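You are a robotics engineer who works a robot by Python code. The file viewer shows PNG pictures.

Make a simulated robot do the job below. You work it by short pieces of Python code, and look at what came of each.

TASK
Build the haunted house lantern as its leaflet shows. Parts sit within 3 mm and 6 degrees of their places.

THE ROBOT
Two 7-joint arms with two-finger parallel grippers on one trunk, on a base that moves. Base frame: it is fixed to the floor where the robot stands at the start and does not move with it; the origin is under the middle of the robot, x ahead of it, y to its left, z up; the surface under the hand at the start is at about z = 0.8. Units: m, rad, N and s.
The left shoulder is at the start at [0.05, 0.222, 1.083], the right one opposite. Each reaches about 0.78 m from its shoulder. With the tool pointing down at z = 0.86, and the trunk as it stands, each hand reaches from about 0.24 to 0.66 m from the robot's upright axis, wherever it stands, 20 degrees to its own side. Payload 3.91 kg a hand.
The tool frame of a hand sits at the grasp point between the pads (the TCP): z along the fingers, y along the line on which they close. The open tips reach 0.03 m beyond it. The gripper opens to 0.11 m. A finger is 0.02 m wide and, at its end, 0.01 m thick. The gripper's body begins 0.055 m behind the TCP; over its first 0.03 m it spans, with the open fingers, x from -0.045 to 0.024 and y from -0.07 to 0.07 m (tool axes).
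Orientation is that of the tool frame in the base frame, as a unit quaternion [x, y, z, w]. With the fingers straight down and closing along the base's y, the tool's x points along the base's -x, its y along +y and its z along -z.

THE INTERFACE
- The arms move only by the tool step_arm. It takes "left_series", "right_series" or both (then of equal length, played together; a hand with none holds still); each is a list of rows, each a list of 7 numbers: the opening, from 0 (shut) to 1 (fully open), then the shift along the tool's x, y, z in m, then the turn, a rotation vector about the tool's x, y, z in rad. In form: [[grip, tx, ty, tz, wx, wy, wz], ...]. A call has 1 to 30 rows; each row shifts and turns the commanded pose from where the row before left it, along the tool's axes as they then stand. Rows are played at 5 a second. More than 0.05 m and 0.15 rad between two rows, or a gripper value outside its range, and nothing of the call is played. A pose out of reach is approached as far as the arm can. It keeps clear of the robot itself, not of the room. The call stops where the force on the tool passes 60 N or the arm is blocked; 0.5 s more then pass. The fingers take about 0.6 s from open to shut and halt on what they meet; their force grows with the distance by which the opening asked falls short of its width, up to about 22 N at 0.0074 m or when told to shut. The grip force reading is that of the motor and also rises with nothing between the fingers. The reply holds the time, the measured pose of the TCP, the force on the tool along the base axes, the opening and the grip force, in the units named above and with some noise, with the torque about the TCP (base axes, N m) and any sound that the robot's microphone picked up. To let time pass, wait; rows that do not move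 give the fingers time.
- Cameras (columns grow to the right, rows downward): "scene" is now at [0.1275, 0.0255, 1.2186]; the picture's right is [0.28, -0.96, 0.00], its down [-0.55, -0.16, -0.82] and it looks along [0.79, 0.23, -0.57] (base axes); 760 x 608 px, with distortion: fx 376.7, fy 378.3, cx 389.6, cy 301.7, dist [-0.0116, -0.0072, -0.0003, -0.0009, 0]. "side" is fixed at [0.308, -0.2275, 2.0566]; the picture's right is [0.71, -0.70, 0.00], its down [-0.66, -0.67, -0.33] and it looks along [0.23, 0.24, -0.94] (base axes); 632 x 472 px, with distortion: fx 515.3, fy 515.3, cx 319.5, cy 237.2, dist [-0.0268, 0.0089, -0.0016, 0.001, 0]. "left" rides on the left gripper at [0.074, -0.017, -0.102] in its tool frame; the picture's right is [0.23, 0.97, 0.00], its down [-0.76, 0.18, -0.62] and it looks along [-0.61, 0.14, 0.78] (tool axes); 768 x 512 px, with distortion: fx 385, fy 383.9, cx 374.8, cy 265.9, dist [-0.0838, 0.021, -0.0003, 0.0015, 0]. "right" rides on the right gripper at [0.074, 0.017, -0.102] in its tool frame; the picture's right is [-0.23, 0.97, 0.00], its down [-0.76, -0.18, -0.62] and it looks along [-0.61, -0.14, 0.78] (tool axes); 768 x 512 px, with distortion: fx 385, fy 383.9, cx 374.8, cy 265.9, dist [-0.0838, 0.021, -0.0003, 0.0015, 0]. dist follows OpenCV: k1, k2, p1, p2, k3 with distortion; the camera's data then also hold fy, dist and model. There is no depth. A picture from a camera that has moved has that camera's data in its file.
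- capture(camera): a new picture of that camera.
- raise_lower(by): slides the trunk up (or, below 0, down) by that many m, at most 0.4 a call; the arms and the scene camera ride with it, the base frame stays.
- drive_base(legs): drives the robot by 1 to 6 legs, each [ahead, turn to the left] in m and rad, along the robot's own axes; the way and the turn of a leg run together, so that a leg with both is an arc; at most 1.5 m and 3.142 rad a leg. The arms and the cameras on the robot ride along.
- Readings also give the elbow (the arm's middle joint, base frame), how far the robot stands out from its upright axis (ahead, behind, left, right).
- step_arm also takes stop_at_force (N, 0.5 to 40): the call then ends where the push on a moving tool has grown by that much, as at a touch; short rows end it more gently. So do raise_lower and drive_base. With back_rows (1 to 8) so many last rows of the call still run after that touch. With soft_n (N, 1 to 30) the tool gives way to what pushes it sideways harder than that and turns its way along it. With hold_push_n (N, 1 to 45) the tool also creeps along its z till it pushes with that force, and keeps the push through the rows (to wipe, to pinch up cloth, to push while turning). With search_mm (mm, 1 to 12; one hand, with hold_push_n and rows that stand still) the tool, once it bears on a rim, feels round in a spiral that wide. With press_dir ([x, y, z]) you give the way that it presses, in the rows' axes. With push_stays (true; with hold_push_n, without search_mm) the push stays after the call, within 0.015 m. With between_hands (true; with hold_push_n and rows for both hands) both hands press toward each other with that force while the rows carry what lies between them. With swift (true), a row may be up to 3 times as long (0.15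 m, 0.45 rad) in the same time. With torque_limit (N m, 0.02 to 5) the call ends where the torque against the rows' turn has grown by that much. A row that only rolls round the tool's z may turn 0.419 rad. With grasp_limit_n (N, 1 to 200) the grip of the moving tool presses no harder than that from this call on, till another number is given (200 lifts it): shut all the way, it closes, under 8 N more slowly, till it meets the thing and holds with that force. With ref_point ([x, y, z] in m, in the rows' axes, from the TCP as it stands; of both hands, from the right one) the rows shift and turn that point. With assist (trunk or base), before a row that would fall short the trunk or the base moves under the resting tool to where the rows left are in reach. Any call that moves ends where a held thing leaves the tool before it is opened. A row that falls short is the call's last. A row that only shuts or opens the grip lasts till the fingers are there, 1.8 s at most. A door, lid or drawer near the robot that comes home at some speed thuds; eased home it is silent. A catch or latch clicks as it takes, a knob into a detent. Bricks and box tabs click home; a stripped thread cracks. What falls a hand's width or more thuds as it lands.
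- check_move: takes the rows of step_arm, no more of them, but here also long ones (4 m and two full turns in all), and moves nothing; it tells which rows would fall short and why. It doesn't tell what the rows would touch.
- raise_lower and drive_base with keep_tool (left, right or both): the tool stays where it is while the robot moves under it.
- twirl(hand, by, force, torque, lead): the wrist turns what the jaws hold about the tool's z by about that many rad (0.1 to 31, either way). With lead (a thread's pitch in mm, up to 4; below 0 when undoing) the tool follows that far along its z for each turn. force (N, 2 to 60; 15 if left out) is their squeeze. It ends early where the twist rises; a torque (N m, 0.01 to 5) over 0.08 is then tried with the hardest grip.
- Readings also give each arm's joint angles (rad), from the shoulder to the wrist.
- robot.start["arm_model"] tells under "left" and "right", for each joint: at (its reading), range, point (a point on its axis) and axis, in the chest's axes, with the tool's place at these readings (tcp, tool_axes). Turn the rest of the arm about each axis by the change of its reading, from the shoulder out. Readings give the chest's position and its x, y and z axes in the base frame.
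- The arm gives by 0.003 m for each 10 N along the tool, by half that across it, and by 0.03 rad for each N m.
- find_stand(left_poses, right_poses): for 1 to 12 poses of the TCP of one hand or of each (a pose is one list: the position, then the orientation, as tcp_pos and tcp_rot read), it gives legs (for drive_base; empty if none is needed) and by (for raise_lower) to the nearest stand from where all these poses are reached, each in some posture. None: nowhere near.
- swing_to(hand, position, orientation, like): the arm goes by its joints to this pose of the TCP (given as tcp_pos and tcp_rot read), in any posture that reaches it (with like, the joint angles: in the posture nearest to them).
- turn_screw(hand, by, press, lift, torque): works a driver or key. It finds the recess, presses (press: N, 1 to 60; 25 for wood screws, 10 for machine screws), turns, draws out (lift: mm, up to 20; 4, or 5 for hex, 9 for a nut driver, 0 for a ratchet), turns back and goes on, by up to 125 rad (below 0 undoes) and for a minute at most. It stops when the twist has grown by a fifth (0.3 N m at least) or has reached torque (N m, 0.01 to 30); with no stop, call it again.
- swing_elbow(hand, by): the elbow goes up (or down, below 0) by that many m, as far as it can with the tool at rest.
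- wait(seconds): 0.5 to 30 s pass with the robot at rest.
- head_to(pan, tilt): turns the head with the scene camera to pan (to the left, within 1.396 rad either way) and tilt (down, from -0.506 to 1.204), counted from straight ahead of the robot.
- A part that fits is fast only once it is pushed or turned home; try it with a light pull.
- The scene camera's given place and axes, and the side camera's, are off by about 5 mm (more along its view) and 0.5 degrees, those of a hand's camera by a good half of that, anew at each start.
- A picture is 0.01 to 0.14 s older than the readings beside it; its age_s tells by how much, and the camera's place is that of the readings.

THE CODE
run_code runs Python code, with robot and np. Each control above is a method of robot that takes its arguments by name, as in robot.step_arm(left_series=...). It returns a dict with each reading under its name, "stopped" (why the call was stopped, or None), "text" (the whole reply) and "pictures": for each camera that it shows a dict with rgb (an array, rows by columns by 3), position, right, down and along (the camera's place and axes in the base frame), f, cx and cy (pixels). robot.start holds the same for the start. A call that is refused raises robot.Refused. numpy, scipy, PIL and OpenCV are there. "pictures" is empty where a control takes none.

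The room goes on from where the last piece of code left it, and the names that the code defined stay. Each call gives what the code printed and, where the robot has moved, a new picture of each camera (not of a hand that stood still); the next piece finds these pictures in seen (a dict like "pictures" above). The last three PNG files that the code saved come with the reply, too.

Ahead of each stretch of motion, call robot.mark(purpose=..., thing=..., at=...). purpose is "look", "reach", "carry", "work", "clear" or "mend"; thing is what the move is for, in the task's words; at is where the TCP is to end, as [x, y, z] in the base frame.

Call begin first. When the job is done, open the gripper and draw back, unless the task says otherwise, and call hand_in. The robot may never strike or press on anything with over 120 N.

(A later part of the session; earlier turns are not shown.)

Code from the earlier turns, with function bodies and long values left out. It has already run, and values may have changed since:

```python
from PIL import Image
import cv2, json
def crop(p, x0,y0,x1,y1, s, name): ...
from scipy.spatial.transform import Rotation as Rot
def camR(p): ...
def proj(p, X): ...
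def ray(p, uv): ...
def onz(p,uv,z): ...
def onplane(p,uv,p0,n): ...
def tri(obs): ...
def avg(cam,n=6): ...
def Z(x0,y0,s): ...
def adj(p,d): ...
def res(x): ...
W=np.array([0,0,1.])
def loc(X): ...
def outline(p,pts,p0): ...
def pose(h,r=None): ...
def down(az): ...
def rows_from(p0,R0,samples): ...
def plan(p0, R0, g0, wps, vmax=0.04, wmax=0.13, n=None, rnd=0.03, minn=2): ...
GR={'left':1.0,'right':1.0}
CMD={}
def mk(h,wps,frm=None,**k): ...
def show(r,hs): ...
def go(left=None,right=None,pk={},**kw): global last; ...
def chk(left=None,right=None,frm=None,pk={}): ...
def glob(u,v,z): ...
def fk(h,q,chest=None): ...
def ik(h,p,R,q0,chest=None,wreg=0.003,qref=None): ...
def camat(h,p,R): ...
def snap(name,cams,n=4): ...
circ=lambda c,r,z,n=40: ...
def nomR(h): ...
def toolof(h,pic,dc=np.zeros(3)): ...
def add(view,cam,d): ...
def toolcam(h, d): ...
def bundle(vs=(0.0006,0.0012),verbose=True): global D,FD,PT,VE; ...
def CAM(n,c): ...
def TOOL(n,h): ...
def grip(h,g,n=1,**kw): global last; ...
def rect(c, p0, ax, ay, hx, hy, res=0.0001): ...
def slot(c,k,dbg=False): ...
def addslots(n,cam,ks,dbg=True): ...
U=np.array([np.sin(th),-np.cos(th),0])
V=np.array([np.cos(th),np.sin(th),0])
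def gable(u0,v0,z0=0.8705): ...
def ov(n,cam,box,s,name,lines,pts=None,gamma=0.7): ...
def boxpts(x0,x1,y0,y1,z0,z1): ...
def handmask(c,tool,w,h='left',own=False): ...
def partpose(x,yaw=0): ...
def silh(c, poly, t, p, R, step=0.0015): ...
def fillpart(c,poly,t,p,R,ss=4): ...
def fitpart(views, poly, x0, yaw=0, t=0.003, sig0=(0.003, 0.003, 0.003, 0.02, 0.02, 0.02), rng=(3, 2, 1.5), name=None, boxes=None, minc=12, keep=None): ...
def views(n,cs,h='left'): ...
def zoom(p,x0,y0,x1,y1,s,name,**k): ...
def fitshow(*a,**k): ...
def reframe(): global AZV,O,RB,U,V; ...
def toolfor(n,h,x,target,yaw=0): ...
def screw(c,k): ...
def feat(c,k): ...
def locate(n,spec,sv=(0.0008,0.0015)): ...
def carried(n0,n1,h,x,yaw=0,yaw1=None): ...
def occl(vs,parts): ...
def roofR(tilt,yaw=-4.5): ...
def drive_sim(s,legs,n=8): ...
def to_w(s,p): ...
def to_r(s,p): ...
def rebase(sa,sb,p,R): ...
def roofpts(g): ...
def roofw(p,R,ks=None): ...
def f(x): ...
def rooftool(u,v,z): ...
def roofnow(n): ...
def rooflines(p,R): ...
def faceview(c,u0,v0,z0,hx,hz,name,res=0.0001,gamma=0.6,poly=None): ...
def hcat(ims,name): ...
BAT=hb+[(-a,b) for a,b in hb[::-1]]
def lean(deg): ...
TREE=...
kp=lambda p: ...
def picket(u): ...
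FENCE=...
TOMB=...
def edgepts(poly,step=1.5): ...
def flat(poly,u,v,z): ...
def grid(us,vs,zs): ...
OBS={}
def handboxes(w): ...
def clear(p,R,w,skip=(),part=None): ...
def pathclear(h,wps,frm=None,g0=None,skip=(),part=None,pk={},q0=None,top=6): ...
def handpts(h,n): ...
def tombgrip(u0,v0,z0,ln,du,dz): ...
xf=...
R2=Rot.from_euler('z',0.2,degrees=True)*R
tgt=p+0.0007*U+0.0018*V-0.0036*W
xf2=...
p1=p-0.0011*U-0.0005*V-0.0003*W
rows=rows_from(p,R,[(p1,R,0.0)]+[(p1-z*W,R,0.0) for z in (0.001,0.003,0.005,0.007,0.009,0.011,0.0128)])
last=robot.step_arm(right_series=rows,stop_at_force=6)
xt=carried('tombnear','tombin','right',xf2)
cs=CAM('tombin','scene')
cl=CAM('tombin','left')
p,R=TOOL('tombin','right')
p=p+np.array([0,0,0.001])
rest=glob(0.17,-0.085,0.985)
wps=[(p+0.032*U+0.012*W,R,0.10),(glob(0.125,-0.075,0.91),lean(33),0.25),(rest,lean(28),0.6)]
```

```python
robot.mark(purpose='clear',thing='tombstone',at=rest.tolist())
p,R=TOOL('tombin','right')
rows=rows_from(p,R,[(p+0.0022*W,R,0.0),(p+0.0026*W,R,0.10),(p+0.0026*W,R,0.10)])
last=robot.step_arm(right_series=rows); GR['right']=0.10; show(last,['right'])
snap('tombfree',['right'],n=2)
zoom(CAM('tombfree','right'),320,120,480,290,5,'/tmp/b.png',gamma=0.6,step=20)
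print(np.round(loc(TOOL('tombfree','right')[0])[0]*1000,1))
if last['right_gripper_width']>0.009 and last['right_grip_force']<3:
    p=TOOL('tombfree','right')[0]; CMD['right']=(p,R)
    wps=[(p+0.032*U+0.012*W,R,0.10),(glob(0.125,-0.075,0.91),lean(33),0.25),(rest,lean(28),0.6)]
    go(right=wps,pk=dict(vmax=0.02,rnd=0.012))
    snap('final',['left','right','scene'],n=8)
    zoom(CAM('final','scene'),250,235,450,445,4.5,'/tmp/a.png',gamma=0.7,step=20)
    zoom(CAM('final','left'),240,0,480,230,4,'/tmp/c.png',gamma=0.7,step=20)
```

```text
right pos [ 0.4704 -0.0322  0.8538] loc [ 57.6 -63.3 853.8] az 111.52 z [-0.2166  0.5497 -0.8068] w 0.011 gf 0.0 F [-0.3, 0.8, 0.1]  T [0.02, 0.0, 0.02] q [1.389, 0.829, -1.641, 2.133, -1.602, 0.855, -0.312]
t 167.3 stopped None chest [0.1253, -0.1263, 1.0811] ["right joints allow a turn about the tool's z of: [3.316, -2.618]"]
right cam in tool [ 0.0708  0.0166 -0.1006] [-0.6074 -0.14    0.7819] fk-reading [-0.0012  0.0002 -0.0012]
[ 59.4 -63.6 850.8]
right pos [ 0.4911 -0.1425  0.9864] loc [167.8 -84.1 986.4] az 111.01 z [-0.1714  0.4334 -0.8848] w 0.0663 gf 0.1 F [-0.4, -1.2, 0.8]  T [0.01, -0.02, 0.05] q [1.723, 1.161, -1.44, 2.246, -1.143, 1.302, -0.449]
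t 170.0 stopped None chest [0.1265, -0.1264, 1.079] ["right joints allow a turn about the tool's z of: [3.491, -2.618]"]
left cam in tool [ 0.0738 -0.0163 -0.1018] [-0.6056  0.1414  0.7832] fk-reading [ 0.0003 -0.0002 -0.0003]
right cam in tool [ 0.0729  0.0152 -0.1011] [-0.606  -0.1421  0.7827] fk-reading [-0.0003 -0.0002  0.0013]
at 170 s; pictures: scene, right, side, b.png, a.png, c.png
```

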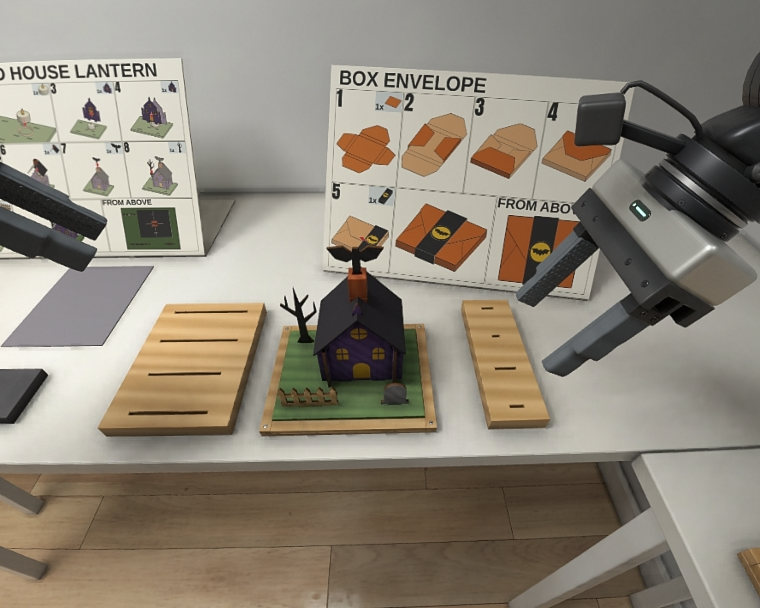

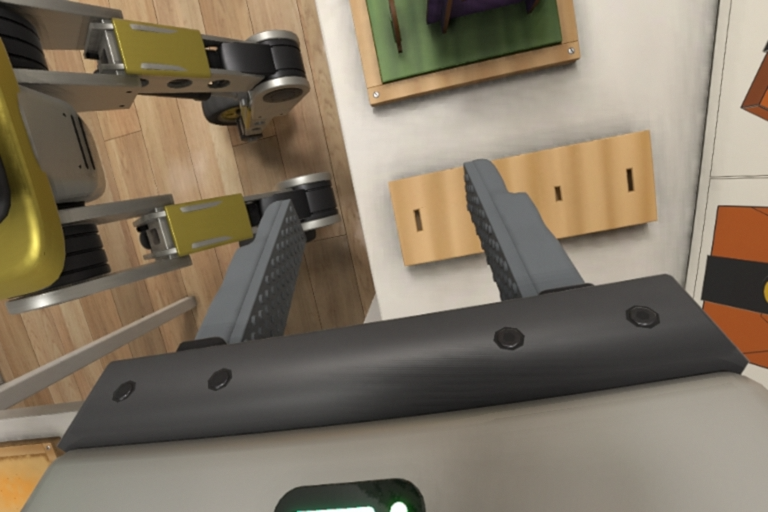

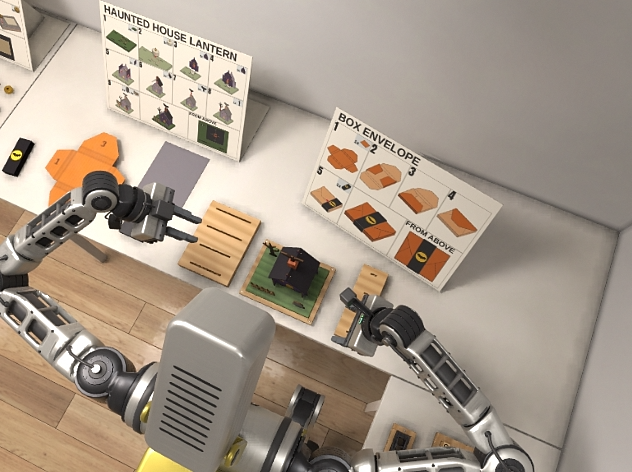

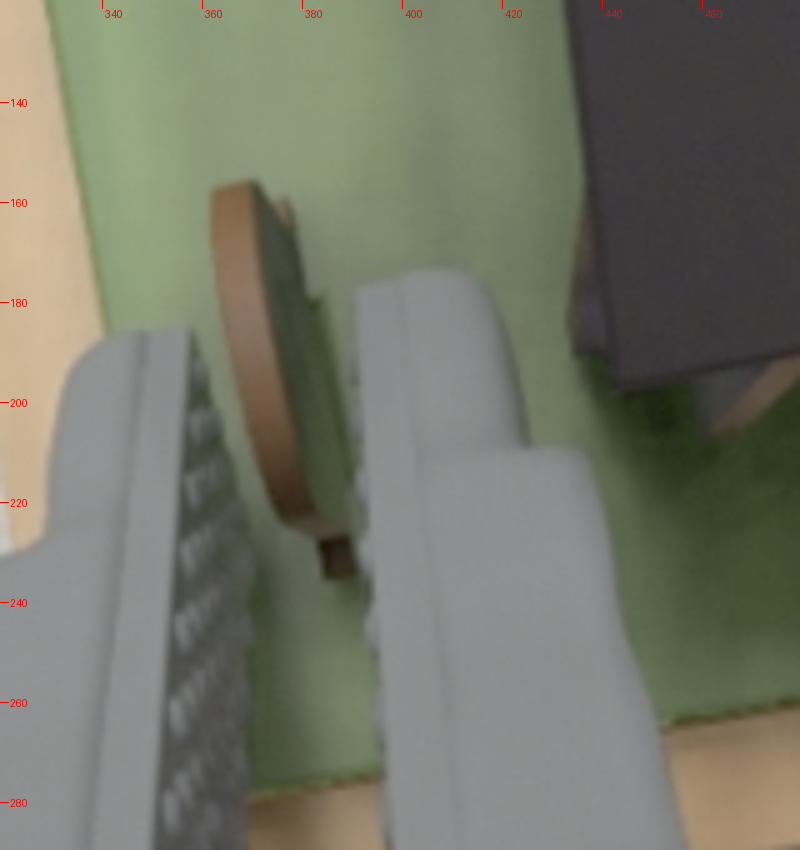

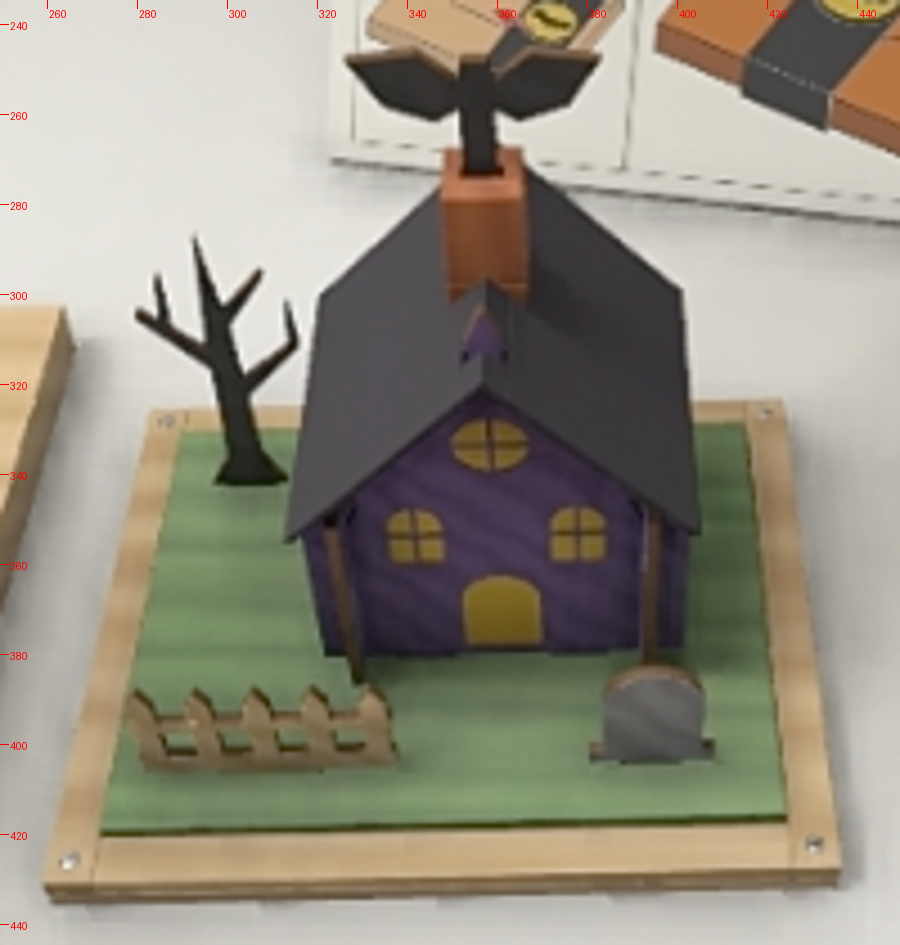

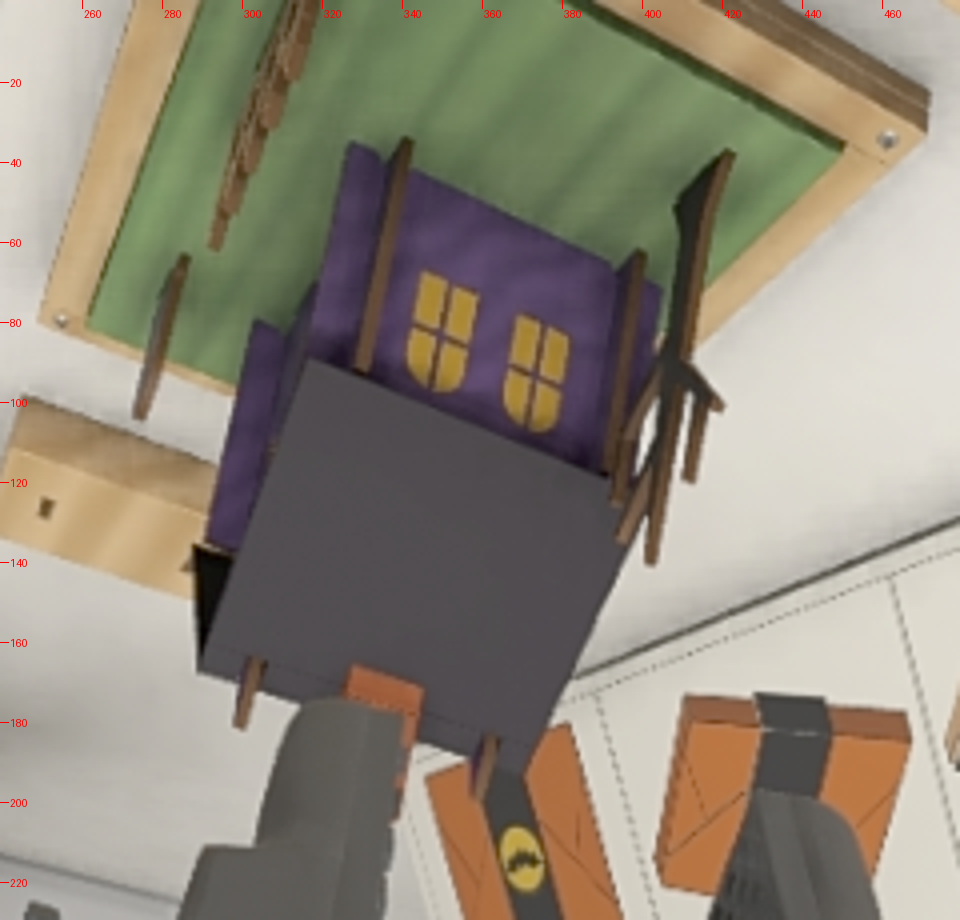

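```python
locate('final',{'scene':['sNL','sNR','sFL'],'left':['sNR','sFL'],'right':['sNR','sFR']})
vw=views('final',['scene','left'],'left')
vs=[(CAM('final','scene'),None)]
for nm,poly,x0 in (('tree',TREE,[-0.0749,0.0299,0.8158]),('fence',FENCE,[-0.0581,-0.0629,0.8158]),('tomb',TOMB,[0.0374,-0.063,0.8155])):
    print(nm,np.round(np.array(x0)*1000,1)); fitshow(vw,poly,np.r_[x0,0,0,0],keep=kp,sig0=(0.002,0.002,0.002,0.03,0.03,0.03),rng=(2,1.5,1),name=None)
print('bat'); fitshow(vs,BAT,np.r_[0,0,0.955,0,0,0],keep=kp,sig0=(0.002,0.0005,0.002,0.02,0.03,0.03),rng=(2,1.5,1),name=None)
c0=CAM('start','scene'); Image.fromarray(np.clip(c0['rgb'],0,255).astype(np.uint8)).save('/tmp/a.png')
```

```text
scene [-0.2 -0.5  0.4  0.5 -0.4 -0.5] res {'sNL': 0.15, 'sNR': 0.44, 'sFL': 1.55}
left [-0.8 -0.1  0.3 -0.1 -0.4 -0.6] res {'sNR': 0.13, 'sFL': 0.24}
right [ 1.1 -0.1 -1.7  0.5  0.8  0.9] res {'sNR': 0.16, 'sFR': 0.35}
tree [-74.9  29.9 815.8]
  n 194 median -0.11 mad 0.19
  n 103 median -0.04 mad 0.18
fit mm [-75.27  29.72 814.94] deg [-0.02 -0.77 -0.47]
fence [-58.1 -62.9 815.8]
  n 64 median -0.03 mad 0.18
  n 39 median -0.0 mad 0.14
fit mm [-58.14 -63.09 815.4 ] deg [-0.16 -0.03  0.46]
tomb [ 37.4 -63.  815.5]
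  n 32 median -0.11 mad 0.15
  n 41 median 0.0 mad 0.01
fit mm [ 37.46 -63.1  815.9 ] deg [-0.25  1.66  0.46]
bat
  n 80 median -0.04 mad 0.23
fit mm [ -0.66  -0.17 955.2 ] deg [0.37 0.42 0.39]
at 170 s; pictures: a.png
```

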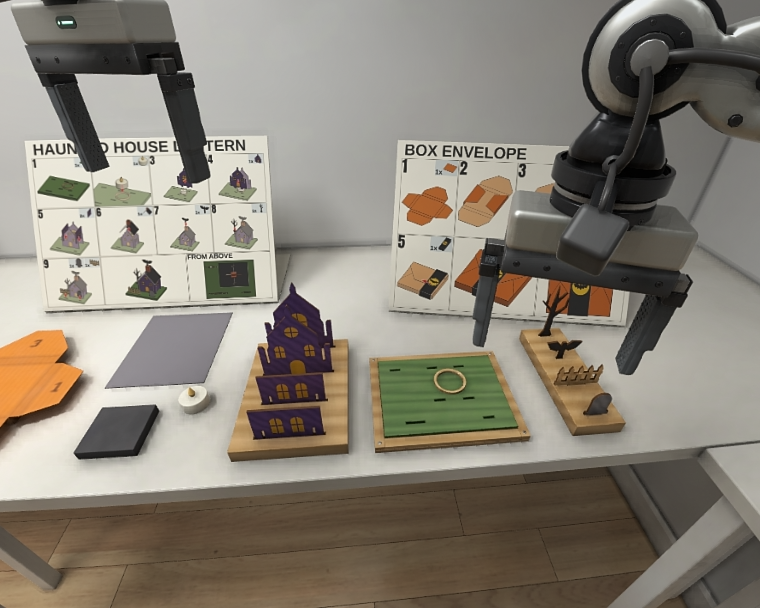

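```python
a=robot.start['pictures']['side']['rgb']; b=robot.capture(camera='side')['pictures']['side']['rgb']
d=np.abs(cv2.GaussianBlur(a.astype(np.float32),(0,0),1)-cv2.GaussianBlur(b.astype(np.float32),(0,0),1)).max(2)
im=np.concatenate([np.concatenate([a,b],1),np.concatenate([np.repeat(np.clip(d*4,0,255)[...,None],3,2).astype(np.uint8),np.zeros_like(a)],1)],0)
Image.fromarray(im.astype(np.uint8)).save('/tmp/a.png')
zoom(c0,35,250,280,310,6,'/tmp/b.png',gamma=0.9,step=40)
```

```text
at 170 s; pictures: a.png, b.png
```

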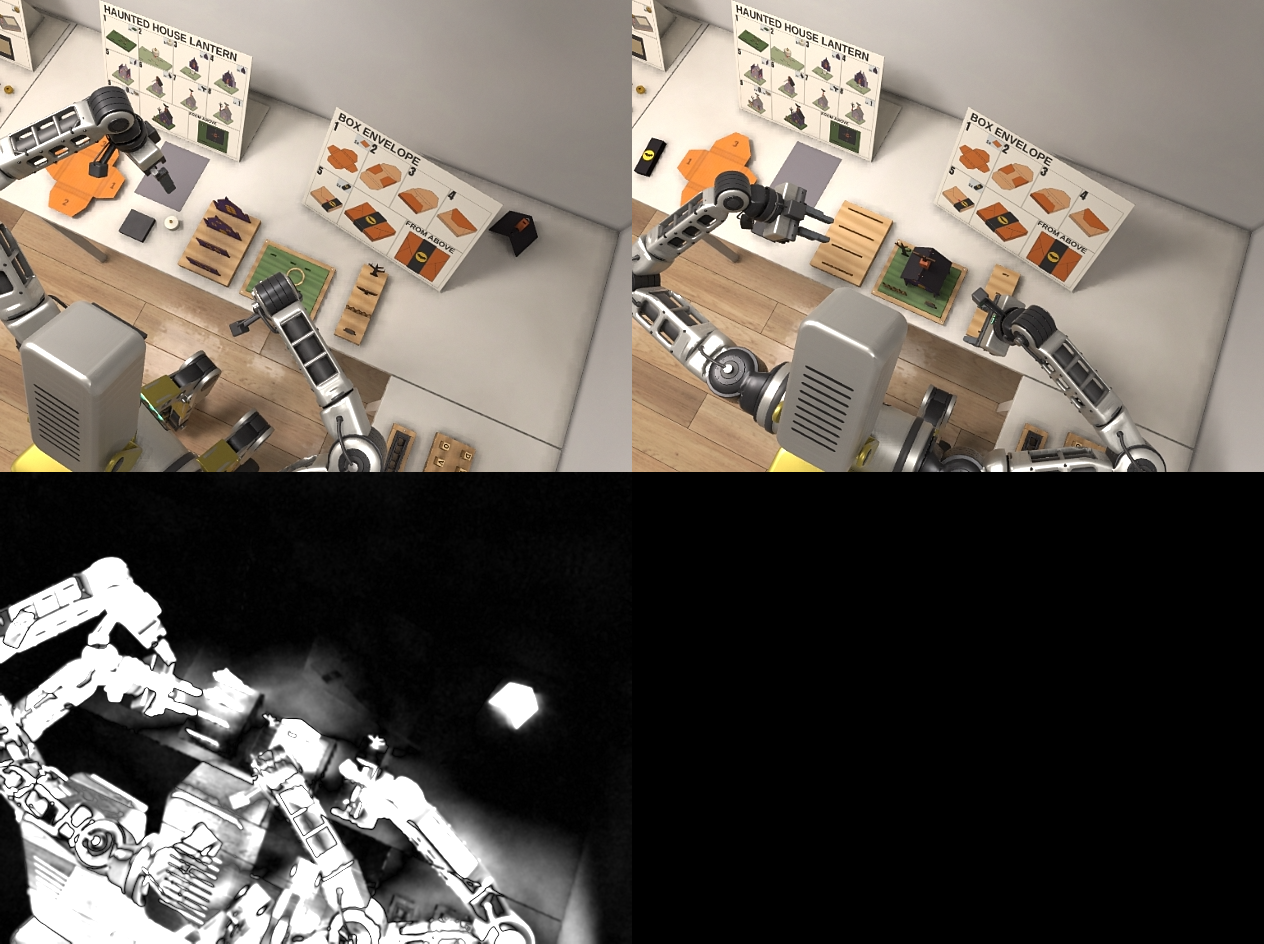

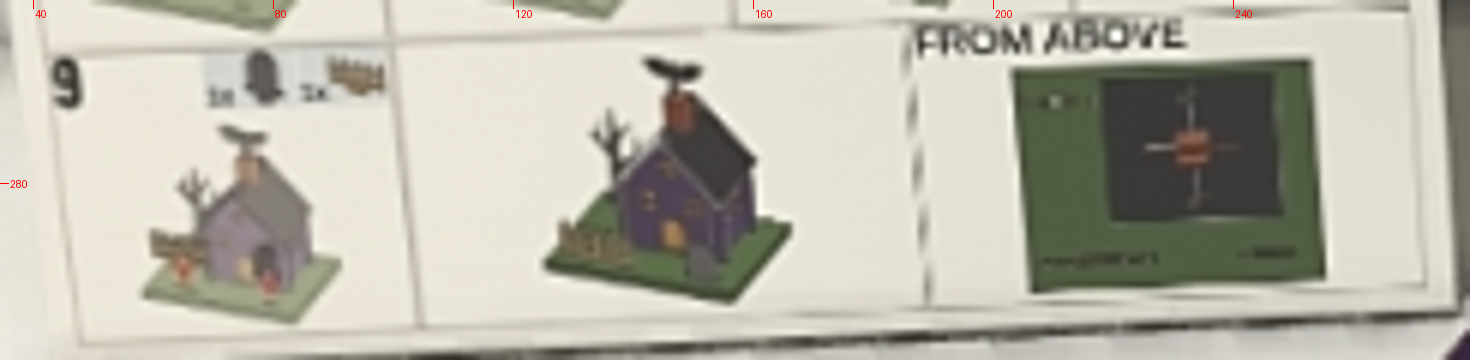

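Request:
hand_in()

```text
Handed in.
```

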